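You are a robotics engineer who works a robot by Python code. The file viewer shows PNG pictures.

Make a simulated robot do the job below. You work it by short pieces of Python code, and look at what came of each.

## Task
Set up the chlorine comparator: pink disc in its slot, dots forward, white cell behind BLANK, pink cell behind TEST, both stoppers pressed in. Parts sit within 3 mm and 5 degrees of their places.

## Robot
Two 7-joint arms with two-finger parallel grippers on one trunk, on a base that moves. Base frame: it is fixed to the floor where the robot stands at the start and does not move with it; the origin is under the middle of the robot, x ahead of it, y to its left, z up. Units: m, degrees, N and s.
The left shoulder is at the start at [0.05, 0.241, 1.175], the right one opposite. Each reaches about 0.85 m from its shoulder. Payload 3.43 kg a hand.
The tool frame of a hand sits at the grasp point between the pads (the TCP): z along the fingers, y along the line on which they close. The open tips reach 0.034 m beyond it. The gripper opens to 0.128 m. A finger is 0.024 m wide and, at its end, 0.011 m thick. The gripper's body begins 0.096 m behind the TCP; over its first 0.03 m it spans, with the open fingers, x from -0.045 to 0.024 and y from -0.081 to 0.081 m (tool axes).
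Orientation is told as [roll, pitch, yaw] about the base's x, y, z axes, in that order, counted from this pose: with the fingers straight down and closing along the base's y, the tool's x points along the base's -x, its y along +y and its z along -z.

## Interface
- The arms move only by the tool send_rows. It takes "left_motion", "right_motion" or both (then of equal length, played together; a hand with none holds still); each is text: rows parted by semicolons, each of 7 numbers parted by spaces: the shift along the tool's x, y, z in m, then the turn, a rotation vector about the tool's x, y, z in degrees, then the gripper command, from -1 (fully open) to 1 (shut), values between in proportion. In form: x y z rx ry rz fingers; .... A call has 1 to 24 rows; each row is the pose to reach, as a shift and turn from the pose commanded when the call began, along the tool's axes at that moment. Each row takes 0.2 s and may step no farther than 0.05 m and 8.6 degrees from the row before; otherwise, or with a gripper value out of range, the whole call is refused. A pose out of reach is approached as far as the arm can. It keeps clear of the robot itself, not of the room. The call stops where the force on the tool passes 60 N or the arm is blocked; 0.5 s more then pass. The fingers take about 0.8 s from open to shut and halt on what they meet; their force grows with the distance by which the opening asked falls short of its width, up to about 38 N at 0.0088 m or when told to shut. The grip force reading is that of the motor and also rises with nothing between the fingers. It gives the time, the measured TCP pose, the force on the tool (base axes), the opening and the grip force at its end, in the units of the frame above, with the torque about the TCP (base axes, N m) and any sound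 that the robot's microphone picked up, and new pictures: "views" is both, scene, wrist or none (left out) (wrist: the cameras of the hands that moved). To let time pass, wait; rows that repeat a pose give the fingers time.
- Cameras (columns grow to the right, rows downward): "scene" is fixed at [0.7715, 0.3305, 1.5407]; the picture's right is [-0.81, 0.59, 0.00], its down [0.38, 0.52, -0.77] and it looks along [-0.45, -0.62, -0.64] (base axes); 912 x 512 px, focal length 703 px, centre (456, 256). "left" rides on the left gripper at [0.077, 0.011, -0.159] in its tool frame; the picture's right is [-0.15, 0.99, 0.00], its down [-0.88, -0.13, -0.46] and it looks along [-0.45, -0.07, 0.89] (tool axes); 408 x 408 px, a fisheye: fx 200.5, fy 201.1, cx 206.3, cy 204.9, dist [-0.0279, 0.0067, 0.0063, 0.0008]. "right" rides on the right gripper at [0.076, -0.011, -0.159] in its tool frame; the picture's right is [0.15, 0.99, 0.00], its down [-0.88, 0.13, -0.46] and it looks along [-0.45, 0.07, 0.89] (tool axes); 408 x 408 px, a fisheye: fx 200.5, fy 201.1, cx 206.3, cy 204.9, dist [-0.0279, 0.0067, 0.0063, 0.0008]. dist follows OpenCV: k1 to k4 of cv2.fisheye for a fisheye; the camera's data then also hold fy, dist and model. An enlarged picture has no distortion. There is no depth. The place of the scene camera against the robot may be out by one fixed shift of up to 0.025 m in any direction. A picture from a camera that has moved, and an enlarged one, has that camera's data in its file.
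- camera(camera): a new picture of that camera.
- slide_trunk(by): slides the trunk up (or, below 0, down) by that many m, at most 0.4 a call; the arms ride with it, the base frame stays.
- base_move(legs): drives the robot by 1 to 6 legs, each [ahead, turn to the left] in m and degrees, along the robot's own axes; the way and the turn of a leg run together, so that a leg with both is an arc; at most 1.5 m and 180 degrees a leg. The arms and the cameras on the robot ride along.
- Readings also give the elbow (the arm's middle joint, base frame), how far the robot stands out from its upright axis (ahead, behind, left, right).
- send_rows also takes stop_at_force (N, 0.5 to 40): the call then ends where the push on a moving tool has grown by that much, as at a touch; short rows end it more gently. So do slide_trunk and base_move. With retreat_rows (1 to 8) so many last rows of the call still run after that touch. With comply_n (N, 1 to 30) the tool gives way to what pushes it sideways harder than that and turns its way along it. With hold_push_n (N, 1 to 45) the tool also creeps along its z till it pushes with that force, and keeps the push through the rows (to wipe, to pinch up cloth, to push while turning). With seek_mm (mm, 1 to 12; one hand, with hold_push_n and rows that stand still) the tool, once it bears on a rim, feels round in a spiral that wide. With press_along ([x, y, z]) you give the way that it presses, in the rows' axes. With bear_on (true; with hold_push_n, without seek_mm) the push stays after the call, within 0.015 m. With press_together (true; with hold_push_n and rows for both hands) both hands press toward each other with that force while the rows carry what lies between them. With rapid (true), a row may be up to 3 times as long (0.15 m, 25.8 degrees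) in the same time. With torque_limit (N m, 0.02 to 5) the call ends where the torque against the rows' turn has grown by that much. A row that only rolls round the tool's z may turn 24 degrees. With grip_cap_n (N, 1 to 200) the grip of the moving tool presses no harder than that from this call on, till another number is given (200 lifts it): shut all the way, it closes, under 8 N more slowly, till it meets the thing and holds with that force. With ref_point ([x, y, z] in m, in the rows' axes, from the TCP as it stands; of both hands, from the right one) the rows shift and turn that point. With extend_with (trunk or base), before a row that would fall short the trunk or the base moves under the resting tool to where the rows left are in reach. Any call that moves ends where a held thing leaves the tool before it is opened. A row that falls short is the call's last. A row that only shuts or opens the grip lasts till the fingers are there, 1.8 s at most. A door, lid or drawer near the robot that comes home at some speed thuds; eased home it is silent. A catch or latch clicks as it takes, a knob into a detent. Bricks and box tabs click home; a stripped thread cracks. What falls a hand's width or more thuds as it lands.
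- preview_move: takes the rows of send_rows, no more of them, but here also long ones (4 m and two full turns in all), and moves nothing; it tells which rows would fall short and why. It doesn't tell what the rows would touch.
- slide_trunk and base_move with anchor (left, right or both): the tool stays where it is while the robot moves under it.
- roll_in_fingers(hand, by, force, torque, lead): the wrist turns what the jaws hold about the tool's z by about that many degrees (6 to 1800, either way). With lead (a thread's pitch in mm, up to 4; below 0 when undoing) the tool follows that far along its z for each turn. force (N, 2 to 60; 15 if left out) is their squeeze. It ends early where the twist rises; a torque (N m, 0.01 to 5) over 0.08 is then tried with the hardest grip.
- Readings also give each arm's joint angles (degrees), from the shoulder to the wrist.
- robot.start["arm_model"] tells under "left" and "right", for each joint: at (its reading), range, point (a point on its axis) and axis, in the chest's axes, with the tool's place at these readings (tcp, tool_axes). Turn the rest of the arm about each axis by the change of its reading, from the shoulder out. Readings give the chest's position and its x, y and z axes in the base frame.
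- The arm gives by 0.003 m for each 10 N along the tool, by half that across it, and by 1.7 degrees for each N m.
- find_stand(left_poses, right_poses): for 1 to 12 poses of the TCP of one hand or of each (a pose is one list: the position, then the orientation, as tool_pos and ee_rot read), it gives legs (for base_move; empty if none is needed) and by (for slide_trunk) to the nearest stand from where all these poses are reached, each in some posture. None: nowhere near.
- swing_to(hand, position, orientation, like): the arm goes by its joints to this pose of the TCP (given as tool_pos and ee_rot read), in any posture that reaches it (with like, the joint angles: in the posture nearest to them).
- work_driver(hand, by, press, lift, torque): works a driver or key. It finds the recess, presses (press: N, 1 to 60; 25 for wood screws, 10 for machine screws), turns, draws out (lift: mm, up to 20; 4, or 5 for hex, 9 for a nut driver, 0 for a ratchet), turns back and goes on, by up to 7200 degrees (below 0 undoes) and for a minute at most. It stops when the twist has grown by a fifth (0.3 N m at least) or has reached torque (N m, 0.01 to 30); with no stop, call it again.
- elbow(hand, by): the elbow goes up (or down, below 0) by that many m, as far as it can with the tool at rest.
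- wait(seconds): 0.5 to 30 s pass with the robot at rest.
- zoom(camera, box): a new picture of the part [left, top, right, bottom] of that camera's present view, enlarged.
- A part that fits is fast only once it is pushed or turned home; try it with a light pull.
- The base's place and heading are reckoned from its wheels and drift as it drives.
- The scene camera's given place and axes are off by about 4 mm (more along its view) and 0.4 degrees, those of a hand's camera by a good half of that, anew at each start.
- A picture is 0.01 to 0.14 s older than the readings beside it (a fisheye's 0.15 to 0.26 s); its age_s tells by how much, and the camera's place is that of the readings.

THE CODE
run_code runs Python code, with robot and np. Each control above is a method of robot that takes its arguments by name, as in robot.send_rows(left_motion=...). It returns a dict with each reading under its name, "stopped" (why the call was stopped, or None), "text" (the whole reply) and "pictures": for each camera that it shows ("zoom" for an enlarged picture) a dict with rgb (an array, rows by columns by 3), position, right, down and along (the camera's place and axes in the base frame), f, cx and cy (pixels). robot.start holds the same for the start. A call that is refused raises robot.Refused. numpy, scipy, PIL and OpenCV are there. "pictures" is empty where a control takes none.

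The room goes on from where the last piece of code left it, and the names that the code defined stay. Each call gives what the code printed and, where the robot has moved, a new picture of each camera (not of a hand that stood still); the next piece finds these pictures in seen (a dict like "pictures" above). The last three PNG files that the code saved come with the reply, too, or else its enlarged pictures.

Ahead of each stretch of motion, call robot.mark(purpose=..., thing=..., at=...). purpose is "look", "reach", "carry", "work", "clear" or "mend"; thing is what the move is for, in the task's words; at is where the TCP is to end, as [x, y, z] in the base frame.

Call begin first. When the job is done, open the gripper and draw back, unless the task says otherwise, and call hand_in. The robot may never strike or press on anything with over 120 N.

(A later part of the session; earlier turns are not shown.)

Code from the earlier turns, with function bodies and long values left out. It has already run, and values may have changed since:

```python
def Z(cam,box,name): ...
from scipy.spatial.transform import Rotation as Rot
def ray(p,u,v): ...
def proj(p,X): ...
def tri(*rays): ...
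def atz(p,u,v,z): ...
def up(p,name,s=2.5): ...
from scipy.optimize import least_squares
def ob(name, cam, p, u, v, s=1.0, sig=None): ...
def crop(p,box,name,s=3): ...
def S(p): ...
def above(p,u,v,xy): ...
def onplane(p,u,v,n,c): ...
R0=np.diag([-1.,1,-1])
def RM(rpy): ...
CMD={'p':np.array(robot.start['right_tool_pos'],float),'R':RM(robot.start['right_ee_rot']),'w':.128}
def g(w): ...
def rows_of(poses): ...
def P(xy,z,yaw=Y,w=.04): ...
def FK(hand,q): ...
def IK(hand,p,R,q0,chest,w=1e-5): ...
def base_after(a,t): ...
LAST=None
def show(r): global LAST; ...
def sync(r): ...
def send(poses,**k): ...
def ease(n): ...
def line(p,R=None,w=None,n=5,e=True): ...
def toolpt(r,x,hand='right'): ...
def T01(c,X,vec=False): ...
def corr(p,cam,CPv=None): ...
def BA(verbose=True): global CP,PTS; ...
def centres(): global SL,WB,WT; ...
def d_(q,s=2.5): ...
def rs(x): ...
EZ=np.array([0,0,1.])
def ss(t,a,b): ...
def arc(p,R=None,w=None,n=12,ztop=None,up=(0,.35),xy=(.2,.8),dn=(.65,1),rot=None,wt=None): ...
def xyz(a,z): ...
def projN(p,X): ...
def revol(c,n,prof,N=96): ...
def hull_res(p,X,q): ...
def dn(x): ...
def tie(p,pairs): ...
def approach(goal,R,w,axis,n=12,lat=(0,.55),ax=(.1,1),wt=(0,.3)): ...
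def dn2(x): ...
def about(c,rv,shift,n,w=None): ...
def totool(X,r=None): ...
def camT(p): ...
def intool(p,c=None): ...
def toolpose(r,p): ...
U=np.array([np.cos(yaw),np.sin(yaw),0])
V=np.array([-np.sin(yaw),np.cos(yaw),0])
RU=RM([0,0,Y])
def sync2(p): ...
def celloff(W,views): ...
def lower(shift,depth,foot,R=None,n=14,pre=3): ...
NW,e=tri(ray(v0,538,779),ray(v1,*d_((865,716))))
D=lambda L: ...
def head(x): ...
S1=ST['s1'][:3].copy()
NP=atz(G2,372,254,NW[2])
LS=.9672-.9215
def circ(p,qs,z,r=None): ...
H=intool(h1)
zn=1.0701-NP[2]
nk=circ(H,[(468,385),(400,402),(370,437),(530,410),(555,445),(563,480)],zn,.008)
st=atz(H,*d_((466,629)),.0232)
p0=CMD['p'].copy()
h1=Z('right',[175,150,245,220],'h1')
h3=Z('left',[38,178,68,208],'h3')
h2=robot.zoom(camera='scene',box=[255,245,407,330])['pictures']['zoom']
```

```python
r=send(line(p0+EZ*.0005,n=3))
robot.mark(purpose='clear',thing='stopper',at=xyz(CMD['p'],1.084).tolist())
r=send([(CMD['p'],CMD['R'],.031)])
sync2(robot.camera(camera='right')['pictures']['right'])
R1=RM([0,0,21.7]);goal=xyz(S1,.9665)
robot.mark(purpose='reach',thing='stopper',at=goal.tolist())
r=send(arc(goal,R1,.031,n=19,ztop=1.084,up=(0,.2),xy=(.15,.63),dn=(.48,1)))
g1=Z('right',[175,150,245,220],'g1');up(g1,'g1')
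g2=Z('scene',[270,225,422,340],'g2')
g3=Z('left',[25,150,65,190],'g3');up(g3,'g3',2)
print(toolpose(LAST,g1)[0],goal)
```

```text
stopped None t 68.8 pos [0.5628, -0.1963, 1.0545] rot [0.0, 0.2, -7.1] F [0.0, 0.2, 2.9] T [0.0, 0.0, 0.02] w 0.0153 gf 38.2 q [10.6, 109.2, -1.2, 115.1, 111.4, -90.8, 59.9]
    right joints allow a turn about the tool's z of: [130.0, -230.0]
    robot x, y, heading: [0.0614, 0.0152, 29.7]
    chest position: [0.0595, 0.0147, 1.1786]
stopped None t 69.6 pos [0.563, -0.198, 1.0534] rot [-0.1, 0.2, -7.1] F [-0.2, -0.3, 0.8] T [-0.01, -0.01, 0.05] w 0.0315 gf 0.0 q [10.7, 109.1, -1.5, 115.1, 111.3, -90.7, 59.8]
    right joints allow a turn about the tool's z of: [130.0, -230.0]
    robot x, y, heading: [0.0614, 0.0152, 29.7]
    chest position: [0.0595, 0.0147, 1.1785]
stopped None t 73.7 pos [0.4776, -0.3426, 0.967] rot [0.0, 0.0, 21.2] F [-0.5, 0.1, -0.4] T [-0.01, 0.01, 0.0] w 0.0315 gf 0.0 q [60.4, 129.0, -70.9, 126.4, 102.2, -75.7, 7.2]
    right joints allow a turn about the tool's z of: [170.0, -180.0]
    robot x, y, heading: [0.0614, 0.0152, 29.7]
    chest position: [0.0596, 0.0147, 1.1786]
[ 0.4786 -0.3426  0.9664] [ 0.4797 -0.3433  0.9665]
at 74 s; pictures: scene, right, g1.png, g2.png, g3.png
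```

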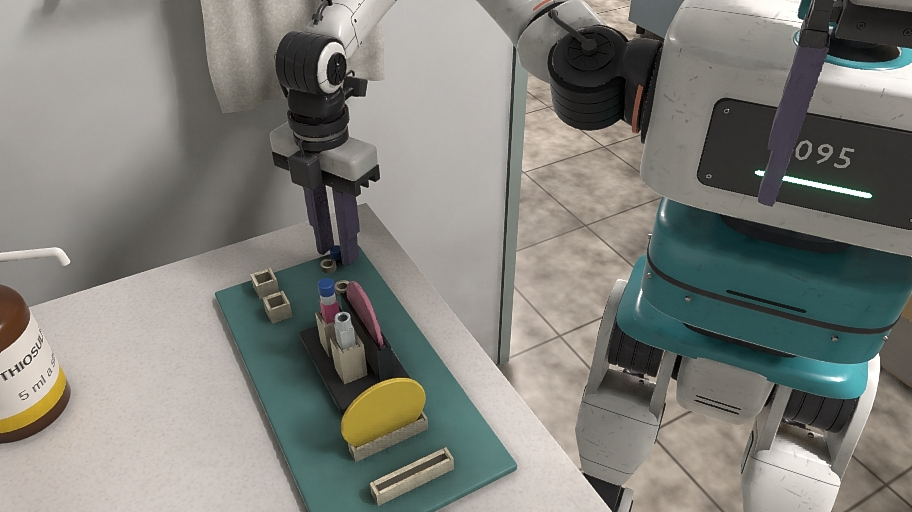

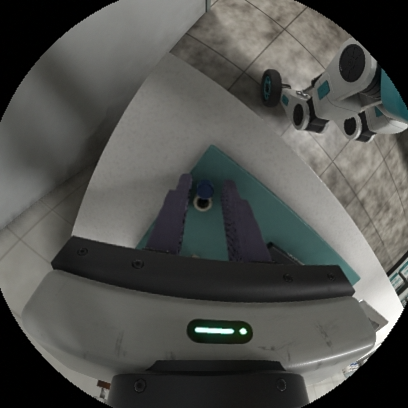

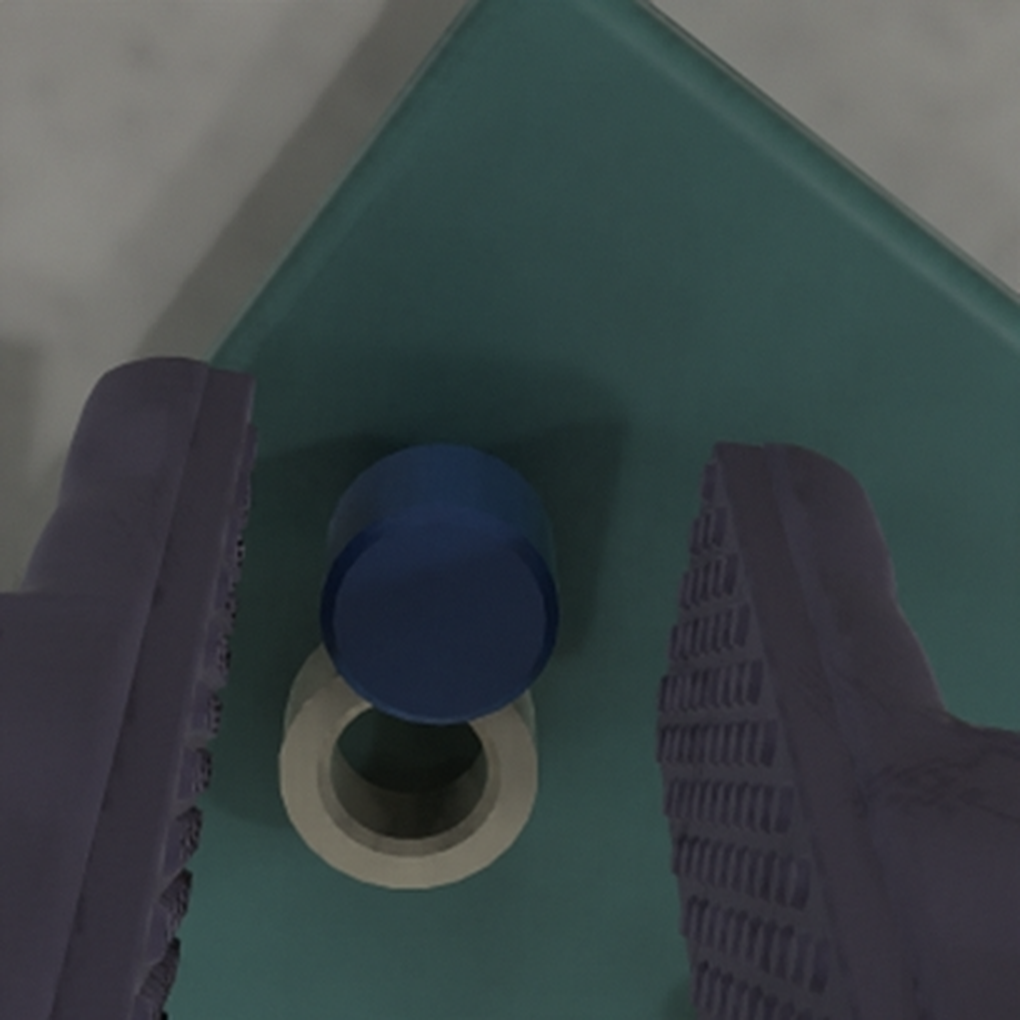

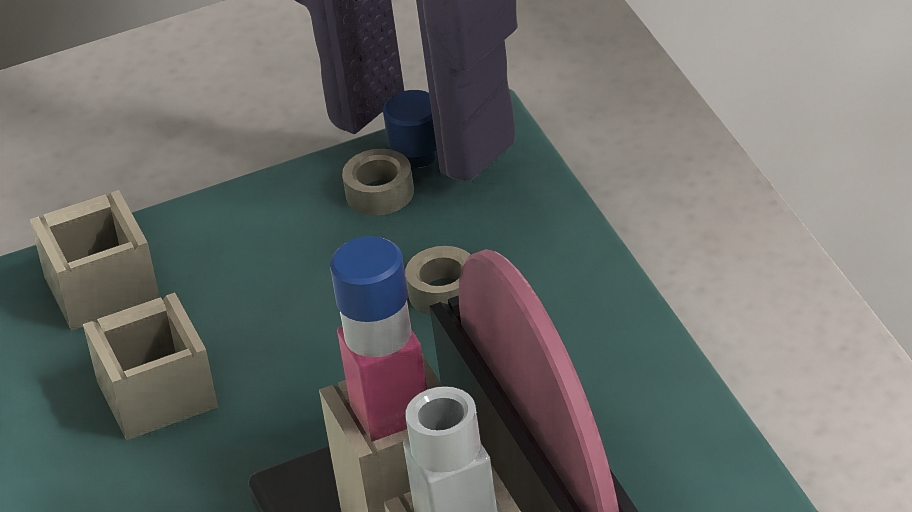

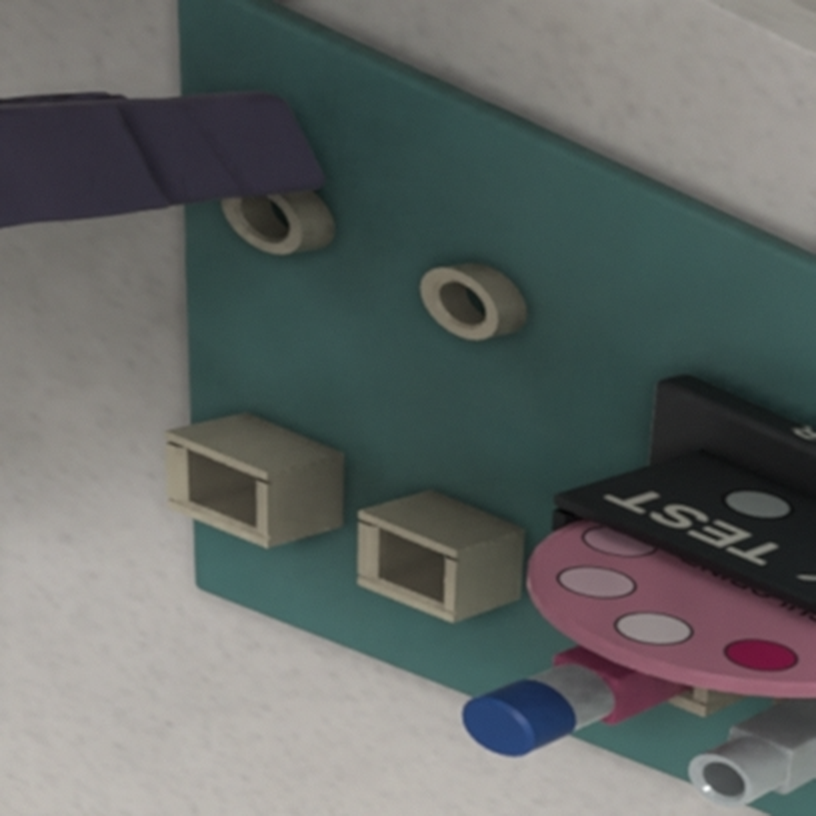

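```python
x=atz(intool(g1),*d_((439,620)),.0239);print('stopper top in tool',x)
p=CMD['p']+R1@np.array([x[0]*.5,x[1],.0005])
r=send([(p,R1,.027),(p,R1,.023),(p,R1,0)])
g1=Z('right',[175,150,245,220],'g1');t2,Rg1=toolpose(LAST,g1);print(t2,Rot.from_matrix(Rg1@R0).as_euler('xyz',degrees=True))
assert .014<r['right_grip_width']<.018
CMD['p']=(CMD['p']+t2)/2
LS=t2[2]-.9208
goal=xyz(NW+[.0010,-.0008,0],NW[2]+LS+.005)
robot.mark(purpose='carry',thing='stopper',at=goal.tolist())
r=send(arc(goal,RU,0,n=23,ztop=1.098,up=(0,.5),xy=(.26,.88),dn=(.78,1)))
h1=Z('right',[175,150,245,220],'h1');up(h1,'h1')
h2=robot.zoom(camera='scene',box=[270,270,422,355])['pictures']['zoom'];ch2=crop(h2,(300,80,600,420),'ch2',3)
h3=Z('left',[42,183,72,213],'h3');up(h3,'h3',2.5)
print(toolpose(LAST,h1)[0],CMD['p'])
```

```text
stopper top in tool [-0.0006 -0.0015  0.0239]
stopped None t 74.8 pos [0.4788, -0.3435, 0.9655] rot [0.0, -0.1, 21.3] F [-0.1, 0.1, -0.7] T [0.04, 0.01, 0.04] w 0.0153 gf 37.7 q [60.4, 128.9, -70.8, 126.2, 102.2, -75.7, 7.0]
    right joints allow a turn about the tool's z of: [170.0, -180.0]
    robot x, y, heading: [0.0614, 0.0152, 29.7]
    chest position: [0.0595, 0.0147, 1.1786]
[ 0.4797 -0.3434  0.9657] [ 0.082  -0.0791 21.3198]
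stopped None t 79.9 pos [0.5665, -0.1523, 1.0704] rot [0.2, 0.1, -7.1] F [0.2, -0.5, 1.0] T [0.0, -0.02, -0.01] w 0.0153 gf 37.9 q [-4.9, 118.0, 12.0, 113.2, 118.2, -84.6, 62.7]
    right joints allow a turn about the tool's z of: [130.0, -240.0]
    robot x, y, heading: [0.0614, 0.0152, 29.7]
    chest position: [0.0595, 0.0146, 1.1787]
[ 0.5668 -0.1525  1.0707] [ 0.5684 -0.1525  1.0696]
at 80 s; pictures: scene, right, h1.png, ch2.png, h3.png
```

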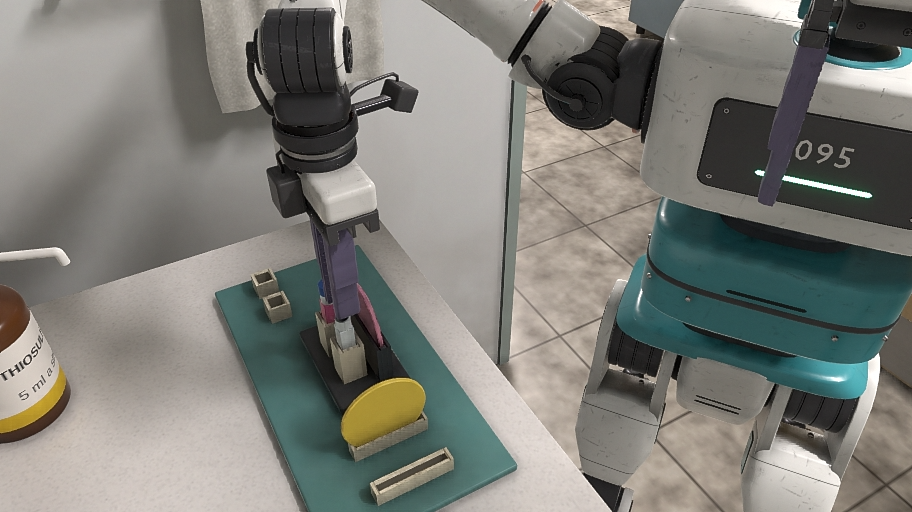

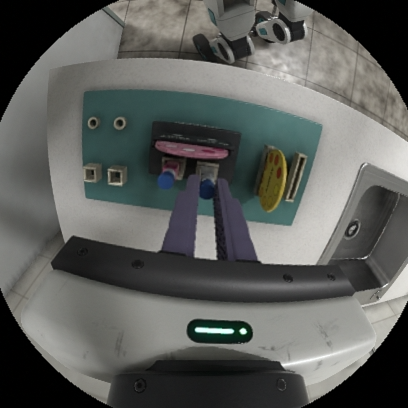

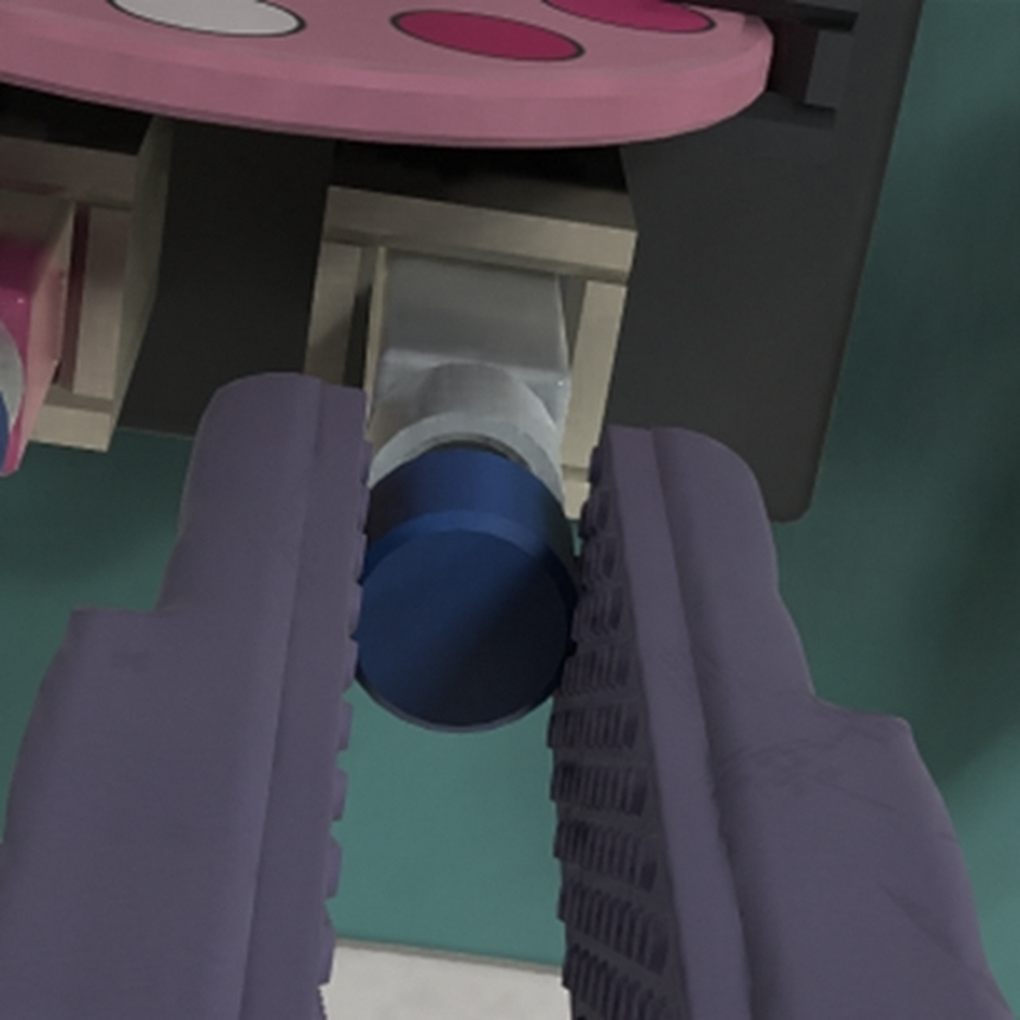

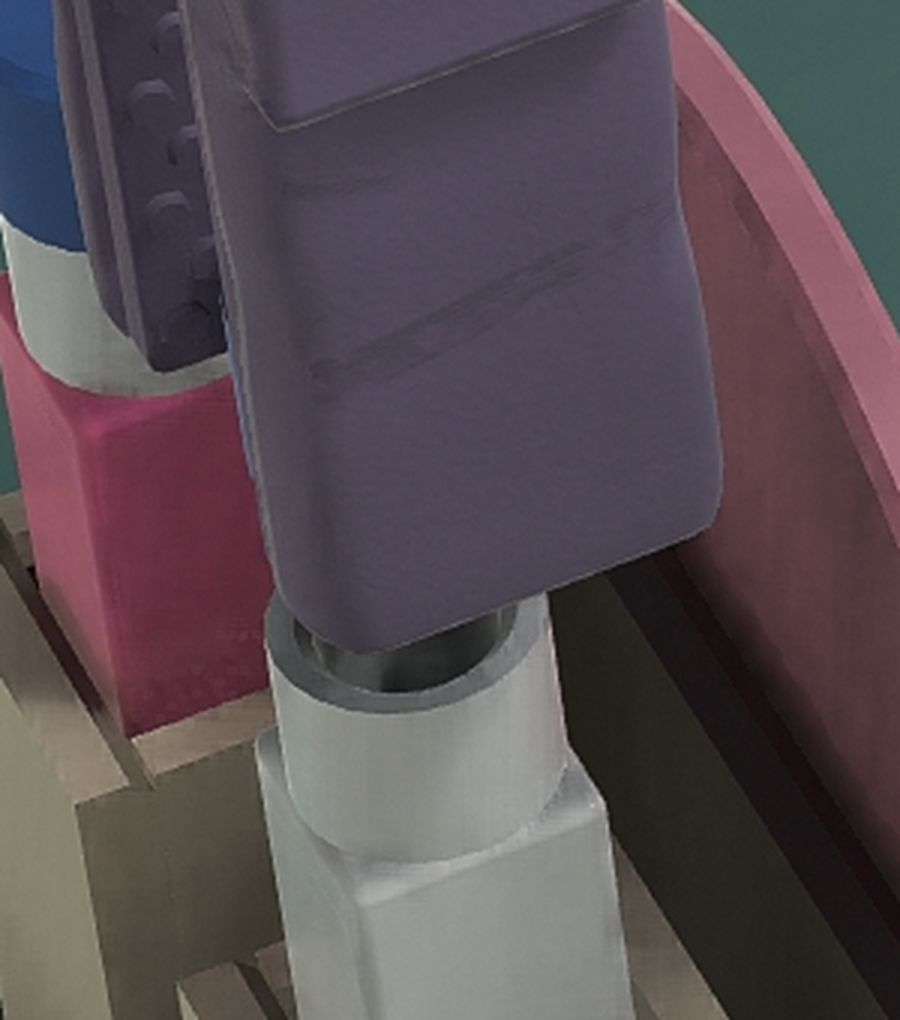

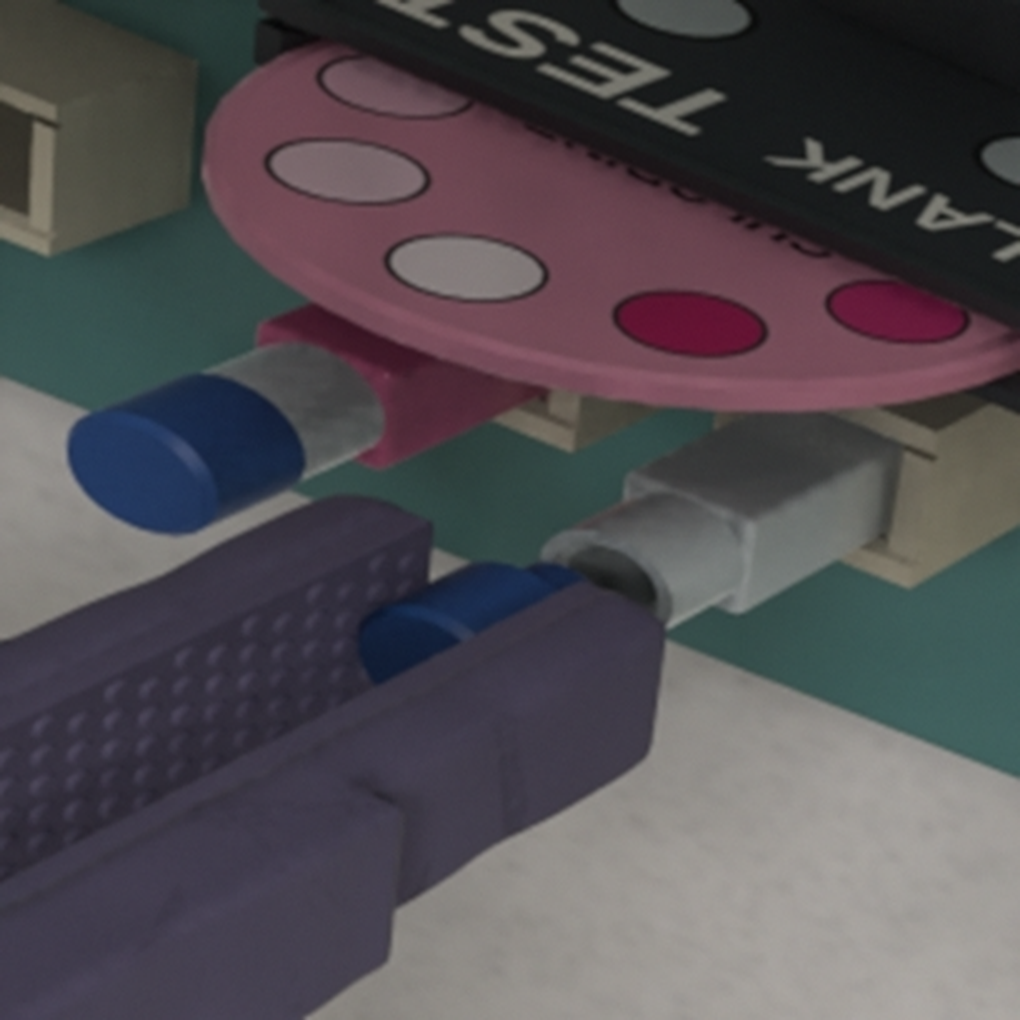

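```python
H=intool(h1)
nk=circ(H,[(468,411),(405,427),(372,461),(525,432),(552,465),(562,500)],1.0705-NW[2],.008);print(nk)
hb=circ(H,[(468,447),(410,460),(375,485),(520,463),(553,493),(572,532)],.0364,.0084);print(hb)
d=nk[0][:2]-hb[0][:2];print(d);assert np.abs(d).max()<.003
robot.mark(purpose='work',thing='stopper',at=xyz(CMD['p'],1.056).tolist())
r=send(lower(CMD['R']@[d[0],d[1],0],.0165,LS,n=7,pre=2),stop_at_force=6)
h1=Z('right',[175,150,245,220],'h1');up(h1,'h1')
h3=Z('left',[42,183,72,213],'h3');up(h3,'h3',2.5)
print(toolpose(LAST,h1)[0])
```

```text
(array([-0.0025,  0.0002,  0.008 ]), array([ 0.03, -0.02, -0.05,  0.03, -0.04, -0.04]))
(array([-0.0007, -0.    ,  0.008 ]), array([ 0.1 , -0.06, -0.04,  0.03, -0.06, -0.03]))
[-0.0018  0.0002]
stopped stopped in row 7 (right hand): the force on the tool changed by as much as was asked; the commanded pose now lies on the row's line, as far along as the tool got t 81.8 pos [0.5686, -0.1517, 1.0619] rot [0.2, 0.1, -7.1] F [0.4, 0.6, -0.9] T [0.02, 0.01, 0.03] w 0.0153 gf 38.3 q [-6.0, 117.7, 11.7, 113.3, 117.4, -83.5, 62.8]
    right joints allow a turn about the tool's z of: [130.0, -240.0]
    robot x, y, heading: [0.0613, 0.0152, 29.7]
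    chest position: [0.0594, 0.0148, 1.1786]
    stopped in row 7 (right hand): the force on the tool changed by as much as was asked; the commanded pose now lies on the row's line, as far along as the tool got
[ 0.5689 -0.1518  1.0613]
at 82 s; pictures: scene, right, h1.png, h3.png
```

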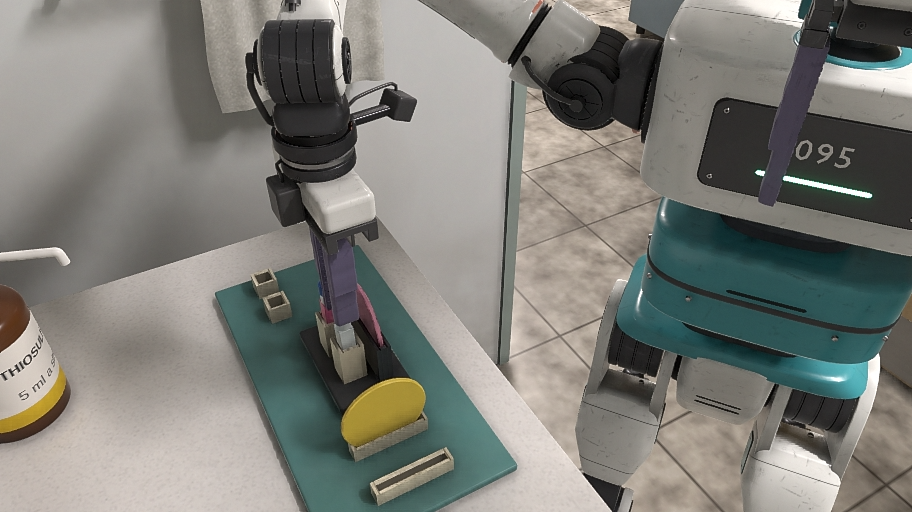

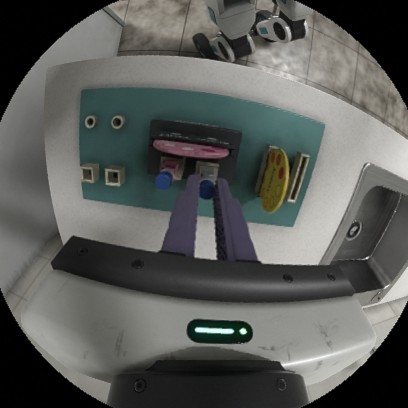

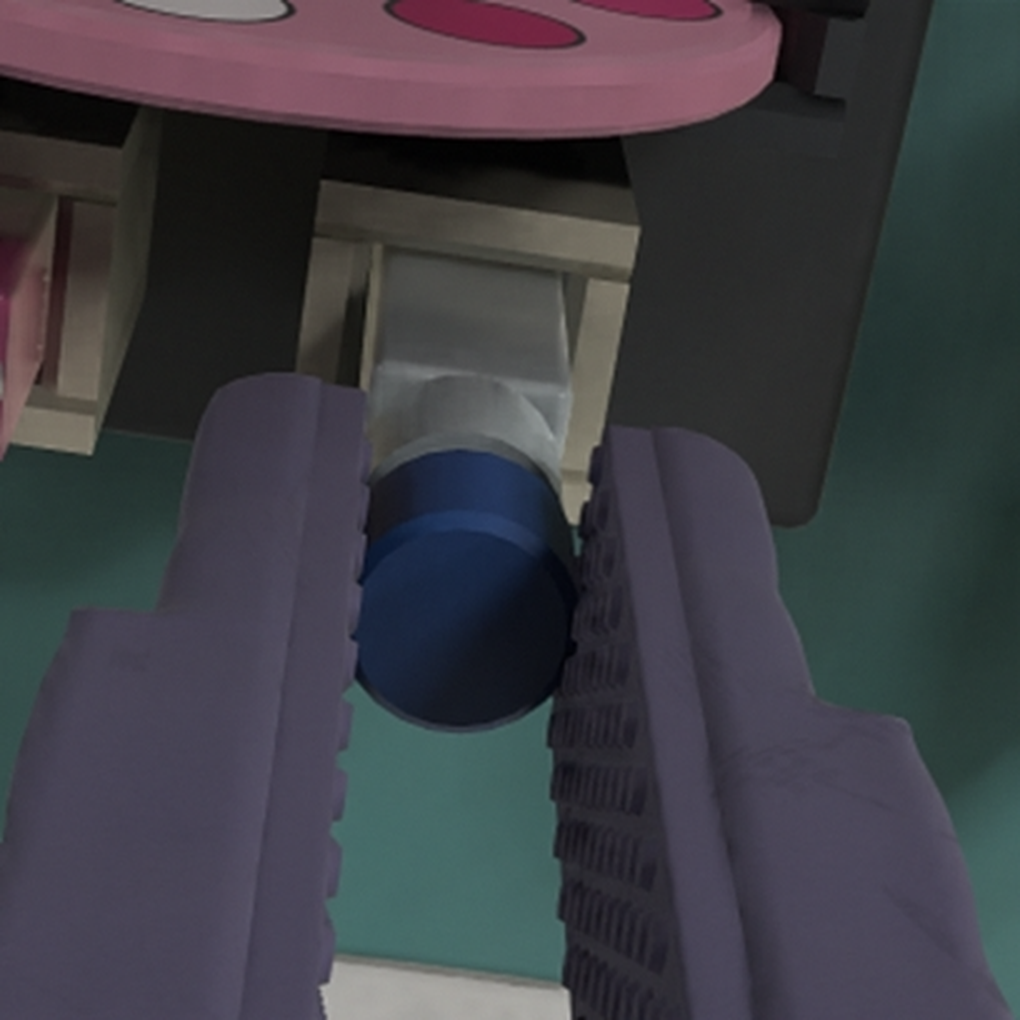

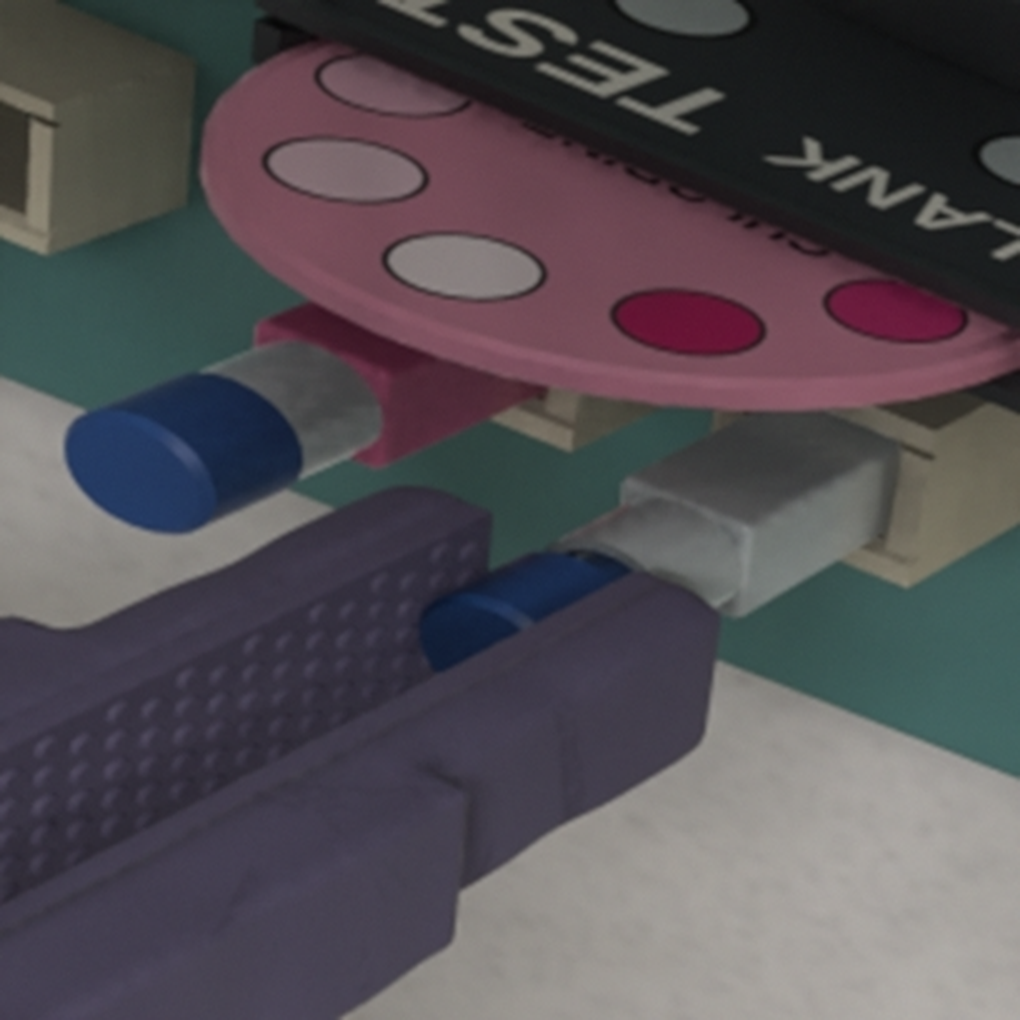

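```python
H=intool(h1)
print('neck',circ(H,[(468,434),(410,446),(372,482),(520,452),(555,487)],1.0615-NW[2],.008))
print('neck base',circ(H,[(468,374),(420,383),(385,408),(520,392),(552,425)],1.0615-NW[2]+.014,.008))
print('head',circ(H,[(468,448),(410,461),(375,486),(520,464),(553,494),(572,533)],.0364,.0084))
a,b=atz(H,*d_((321,179)),1.0615-.9837),atz(H,*d_((640,226)),1.0615-.9837);print('well',(a+b)/2+[-.0136,0,0],np.linalg.norm(a-b))
a,b=atz(H,*d_((327,219)),1.0555-.9837),atz(H,*d_((651,267)),1.0555-.9837);print('well (pink, at snap)',(a+b)/2+[-.0136,0,0],np.linalg.norm(a-b))
```

```text
neck (array([-0.0012,  0.0001,  0.008 ]), array([ 0.05,  0.06, -0.08, -0.07, -0.01]))
neck base (array([-0.0012,  0.0001,  0.008 ]), array([ 0.01, -0.01,  0.03, -0.05,  0.05]))
head (array([-0.0007,  0.    ,  0.008 ]), array([ 0.1 , -0.06, -0.04,  0.03, -0.06, -0.03]))
well [ 0.001  -0.0008  0.0778] 0.02718436328873958
well (pink, at snap) [-0.0007  0.0002  0.0718] 0.02709252007109791
at 82 s; pictures: none, as the robot has not moved
```

```python
sync2(h1)
r=send(lower(CMD['R']@[.0012,-.0006,0],.0105,LS,n=6,pre=2),stop_at_force=22)
h1=Z('right',[175,150,245,220],'h1');up(h1,'h1')
h3=Z('left',[42,183,72,213],'h3');up(h3,'h3',2.5)
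print(toolpose(LAST,h1)[0],CMD['p'])
```

```text
stopped None t 83.3 pos [0.567, -0.1523, 1.0553] rot [0.2, 0.0, -7.1] F [-0.9, 0.1, 9.7] T [-0.04, 0.07, -0.01] w 0.0153 gf 37.6 q [-6.1, 117.2, 11.2, 114.0, 116.6, -82.9, 63.1]
    right joints allow a turn about the tool's z of: [130.0, -240.0]
    robot x, y, heading: [0.0613, 0.0152, 29.7]
    chest position: [0.0588, 0.0168, 1.1763]
    heard: snap
[ 0.5679 -0.1526  1.0558] [ 0.5677 -0.1523  1.0508]
at 83 s; pictures: scene, right, h1.png, h3.png
```

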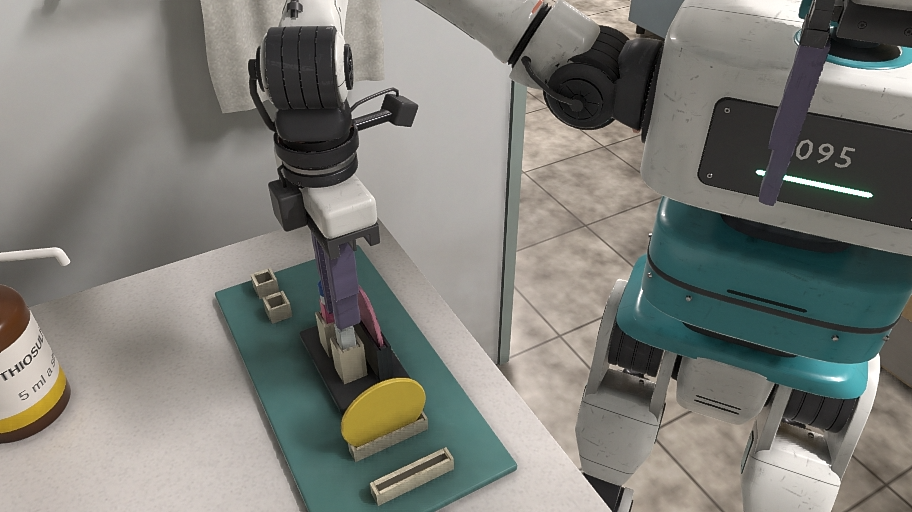

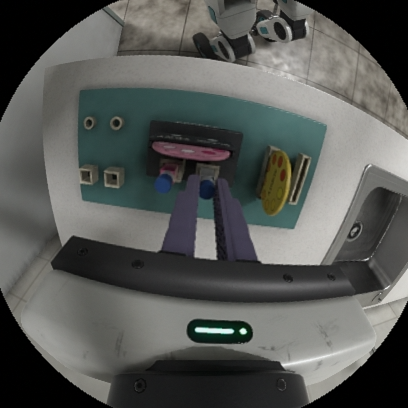

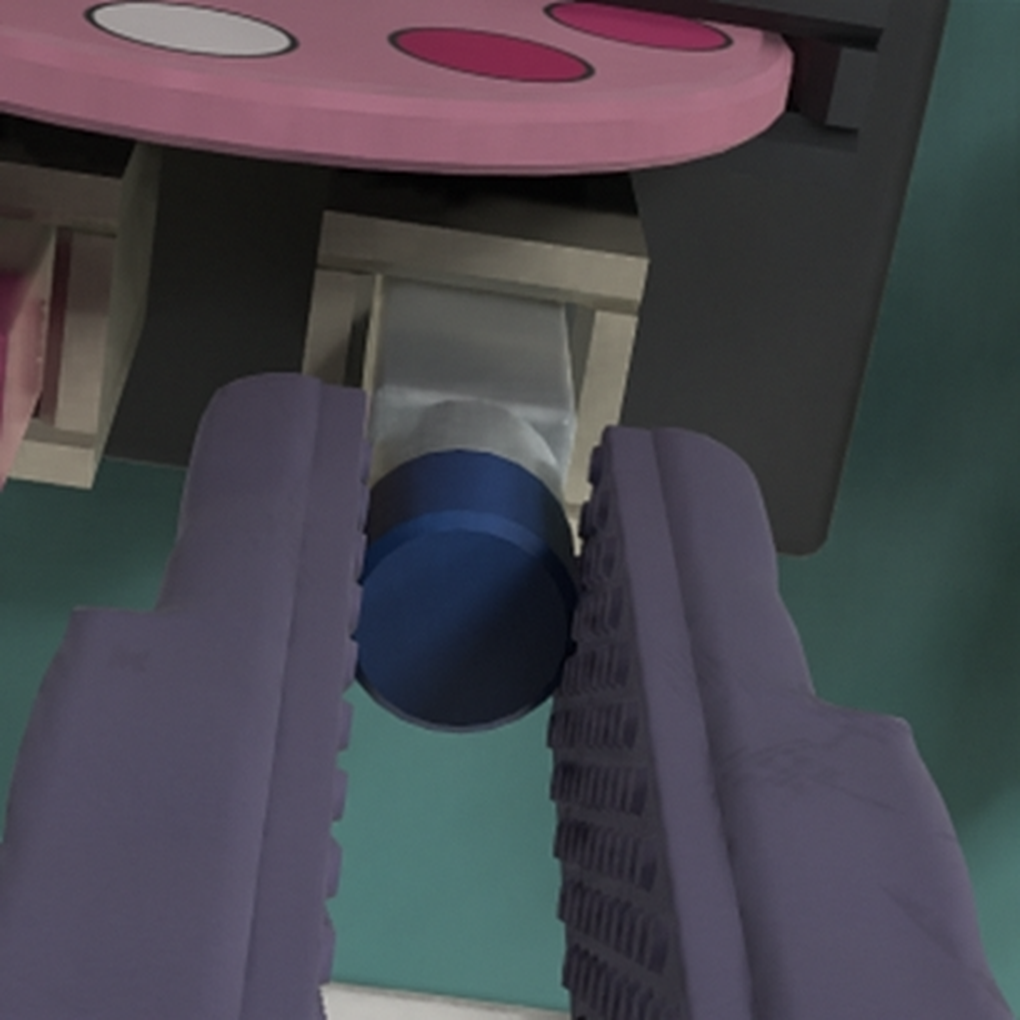

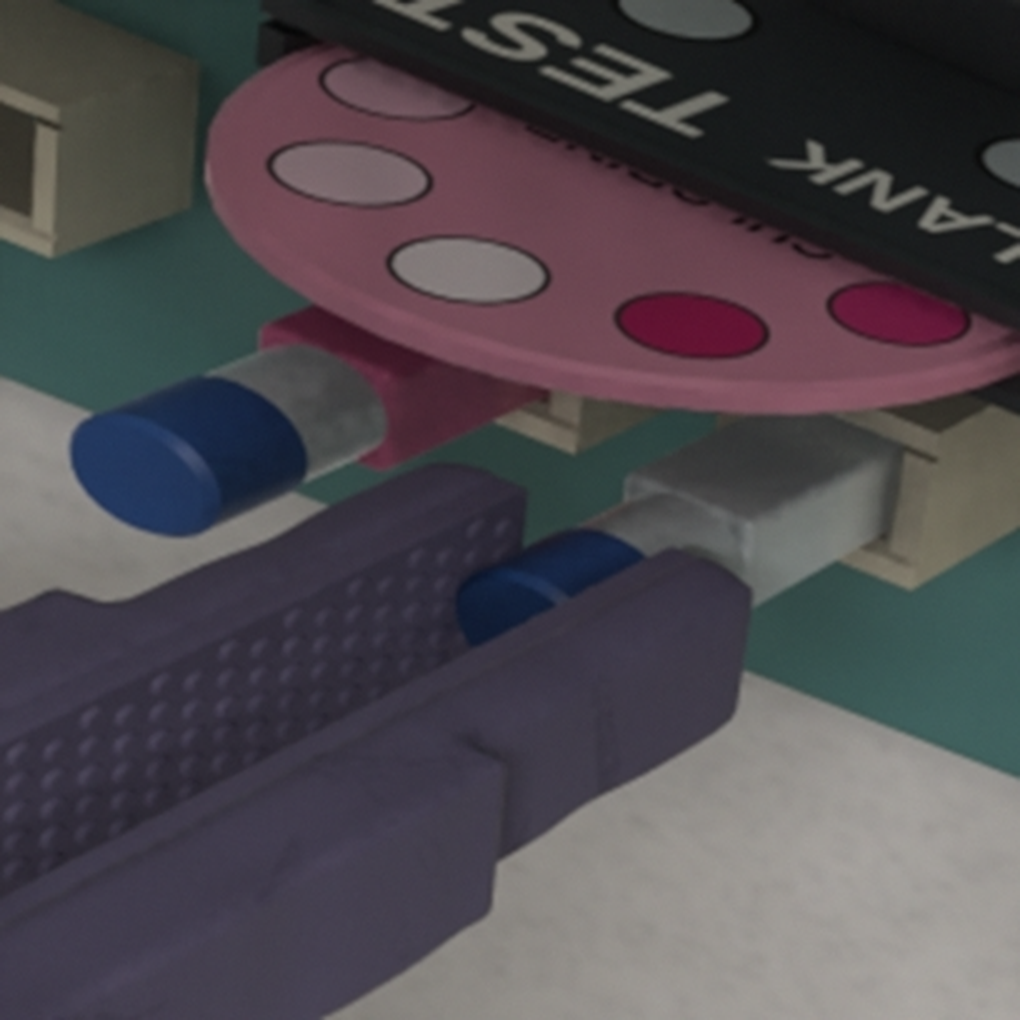

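```python
p0=CMD['p'].copy()
r=send(line(p0+EZ*.0085,n=4))
h1=Z('right',[175,150,245,220],'h1');up(h1,'h1')
h3=Z('left',[42,183,72,213],'h3');up(h3,'h3',2.5)
```

```text
stopped None t 84.4 pos [0.5694, -0.153, 1.0597] rot [0.1, 0.3, -7.1] F [-1.3, 0.6, -1.0] T [0.03, 0.1, 0.01] w 0.0153 gf 37.9 q [-6.0, 117.5, 11.6, 113.3, 117.4, -83.5, 62.6]
    right joints allow a turn about the tool's z of: [130.0, -240.0]
    robot x, y, heading: [0.0613, 0.0152, 29.7]
    chest position: [0.0591, 0.015, 1.1767]
at 84 s; pictures: scene, right, h1.png, h3.png
```

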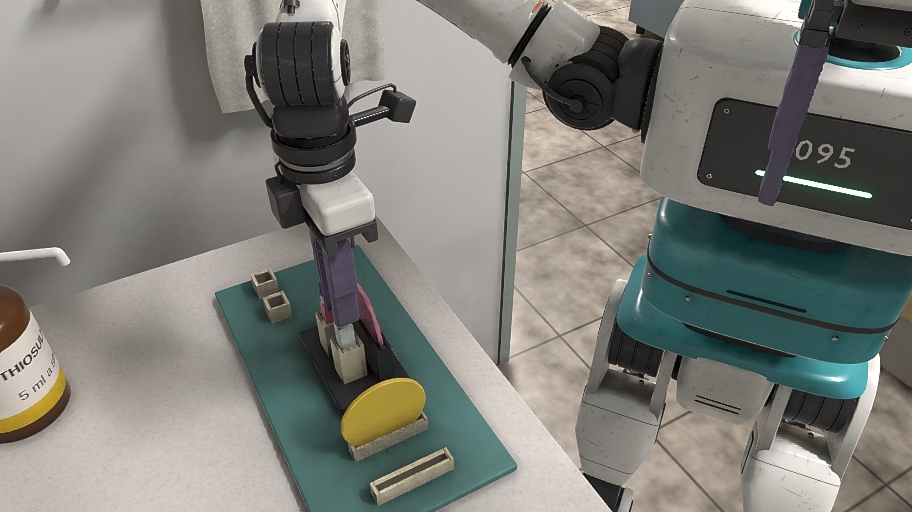

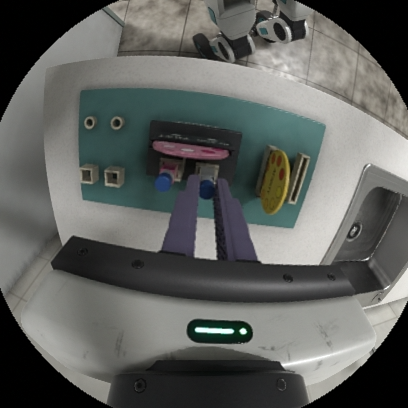

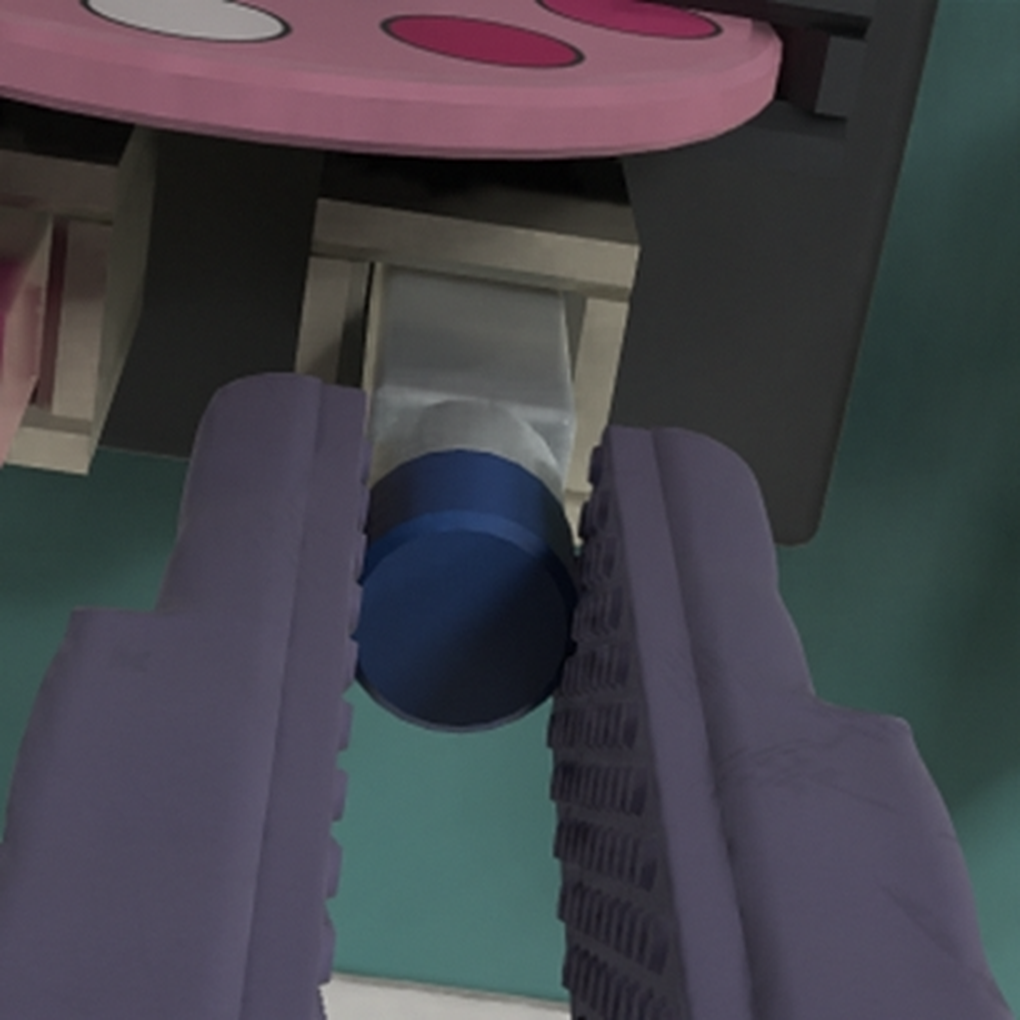

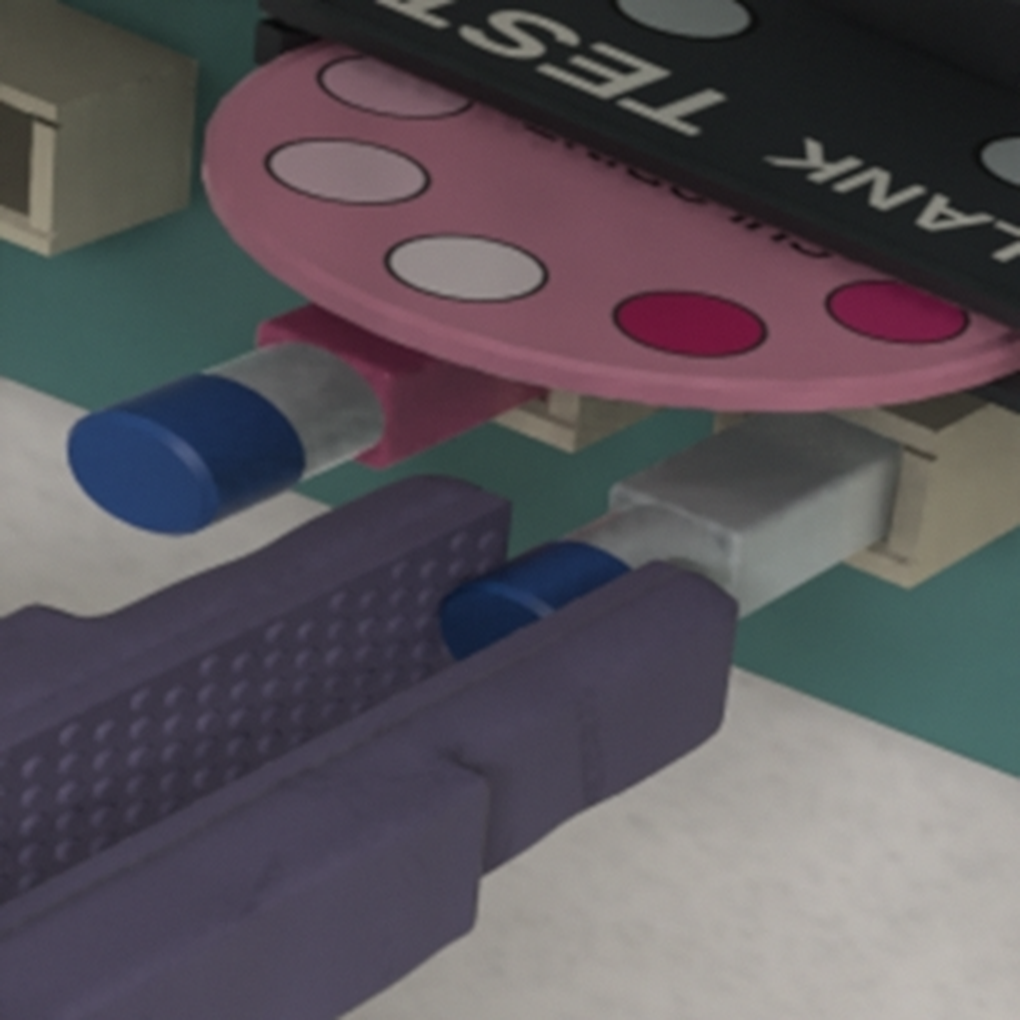

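```python
r=send(line(p0+EZ*.0037-U*.0005-V*.0004,n=3))
goal=np.array([.47,-.19,1.15])
robot.mark(purpose='clear',thing='stopper',at=goal.tolist())
r=send([(CMD['p'],CMD['R'],.030)])
r=send(arc(goal,RU,.128,n=12,up=(0,.65),xy=(.3,1),wt=(.35,.9)))
f1=Z('scene',[270,265,430,400],'f1')
f2=Z('right',[170,140,270,240],'f2');up(f2,'f2')
f3=Z('left',[35,158,95,218],'f3');up(f3,'f3')
```

```text
stopped None t 85.2 pos [0.567, -0.1524, 1.0553] rot [0.2, 0.2, -7.2] F [-1.0, 0.4, 2.2] T [0.02, 0.07, 0.01] w 0.0153 gf 37.7 q [-6.0, 117.2, 11.2, 113.9, 116.7, -83.0, 63.1]
    right joints allow a turn about the tool's z of: [130.0, -240.0]
    robot x, y, heading: [0.0614, 0.0152, 29.7]
    chest position: [0.0591, 0.015, 1.1768]
stopped None t 86.0 pos [0.567, -0.1523, 1.0538] rot [0.1, 0.2, -7.6] F [-0.2, 0.2, 0.4] T [0.0, 0.0, -0.01] w 0.0301 gf 0.1 q [-6.0, 117.2, 11.0, 114.1, 116.6, -82.8, 63.6]
    right joints allow a turn about the tool's z of: [130.0, -240.0]
    robot x, y, heading: [0.0614, 0.0152, 29.7]
    chest position: [0.0592, 0.0149, 1.1767]
stopped None t 88.8 pos [0.4695, -0.191, 1.1495] rot [0.1, 0.2, -7.6] F [0.7, 0.4, 0.0] T [0.01, 0.04, -0.02] w 0.128 gf 0.0 q [29.3, 117.1, 1.6, 123.3, 128.9, -102.0, 67.9]
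    right joints allow a turn about the tool's z of: [120.0, -250.0]
    robot x, y, heading: [0.0614, 0.0152, 29.7]
    chest position: [0.0592, 0.015, 1.1771]
at 89 s; pictures: scene, right, f1.png, f2.png, f3.png
```

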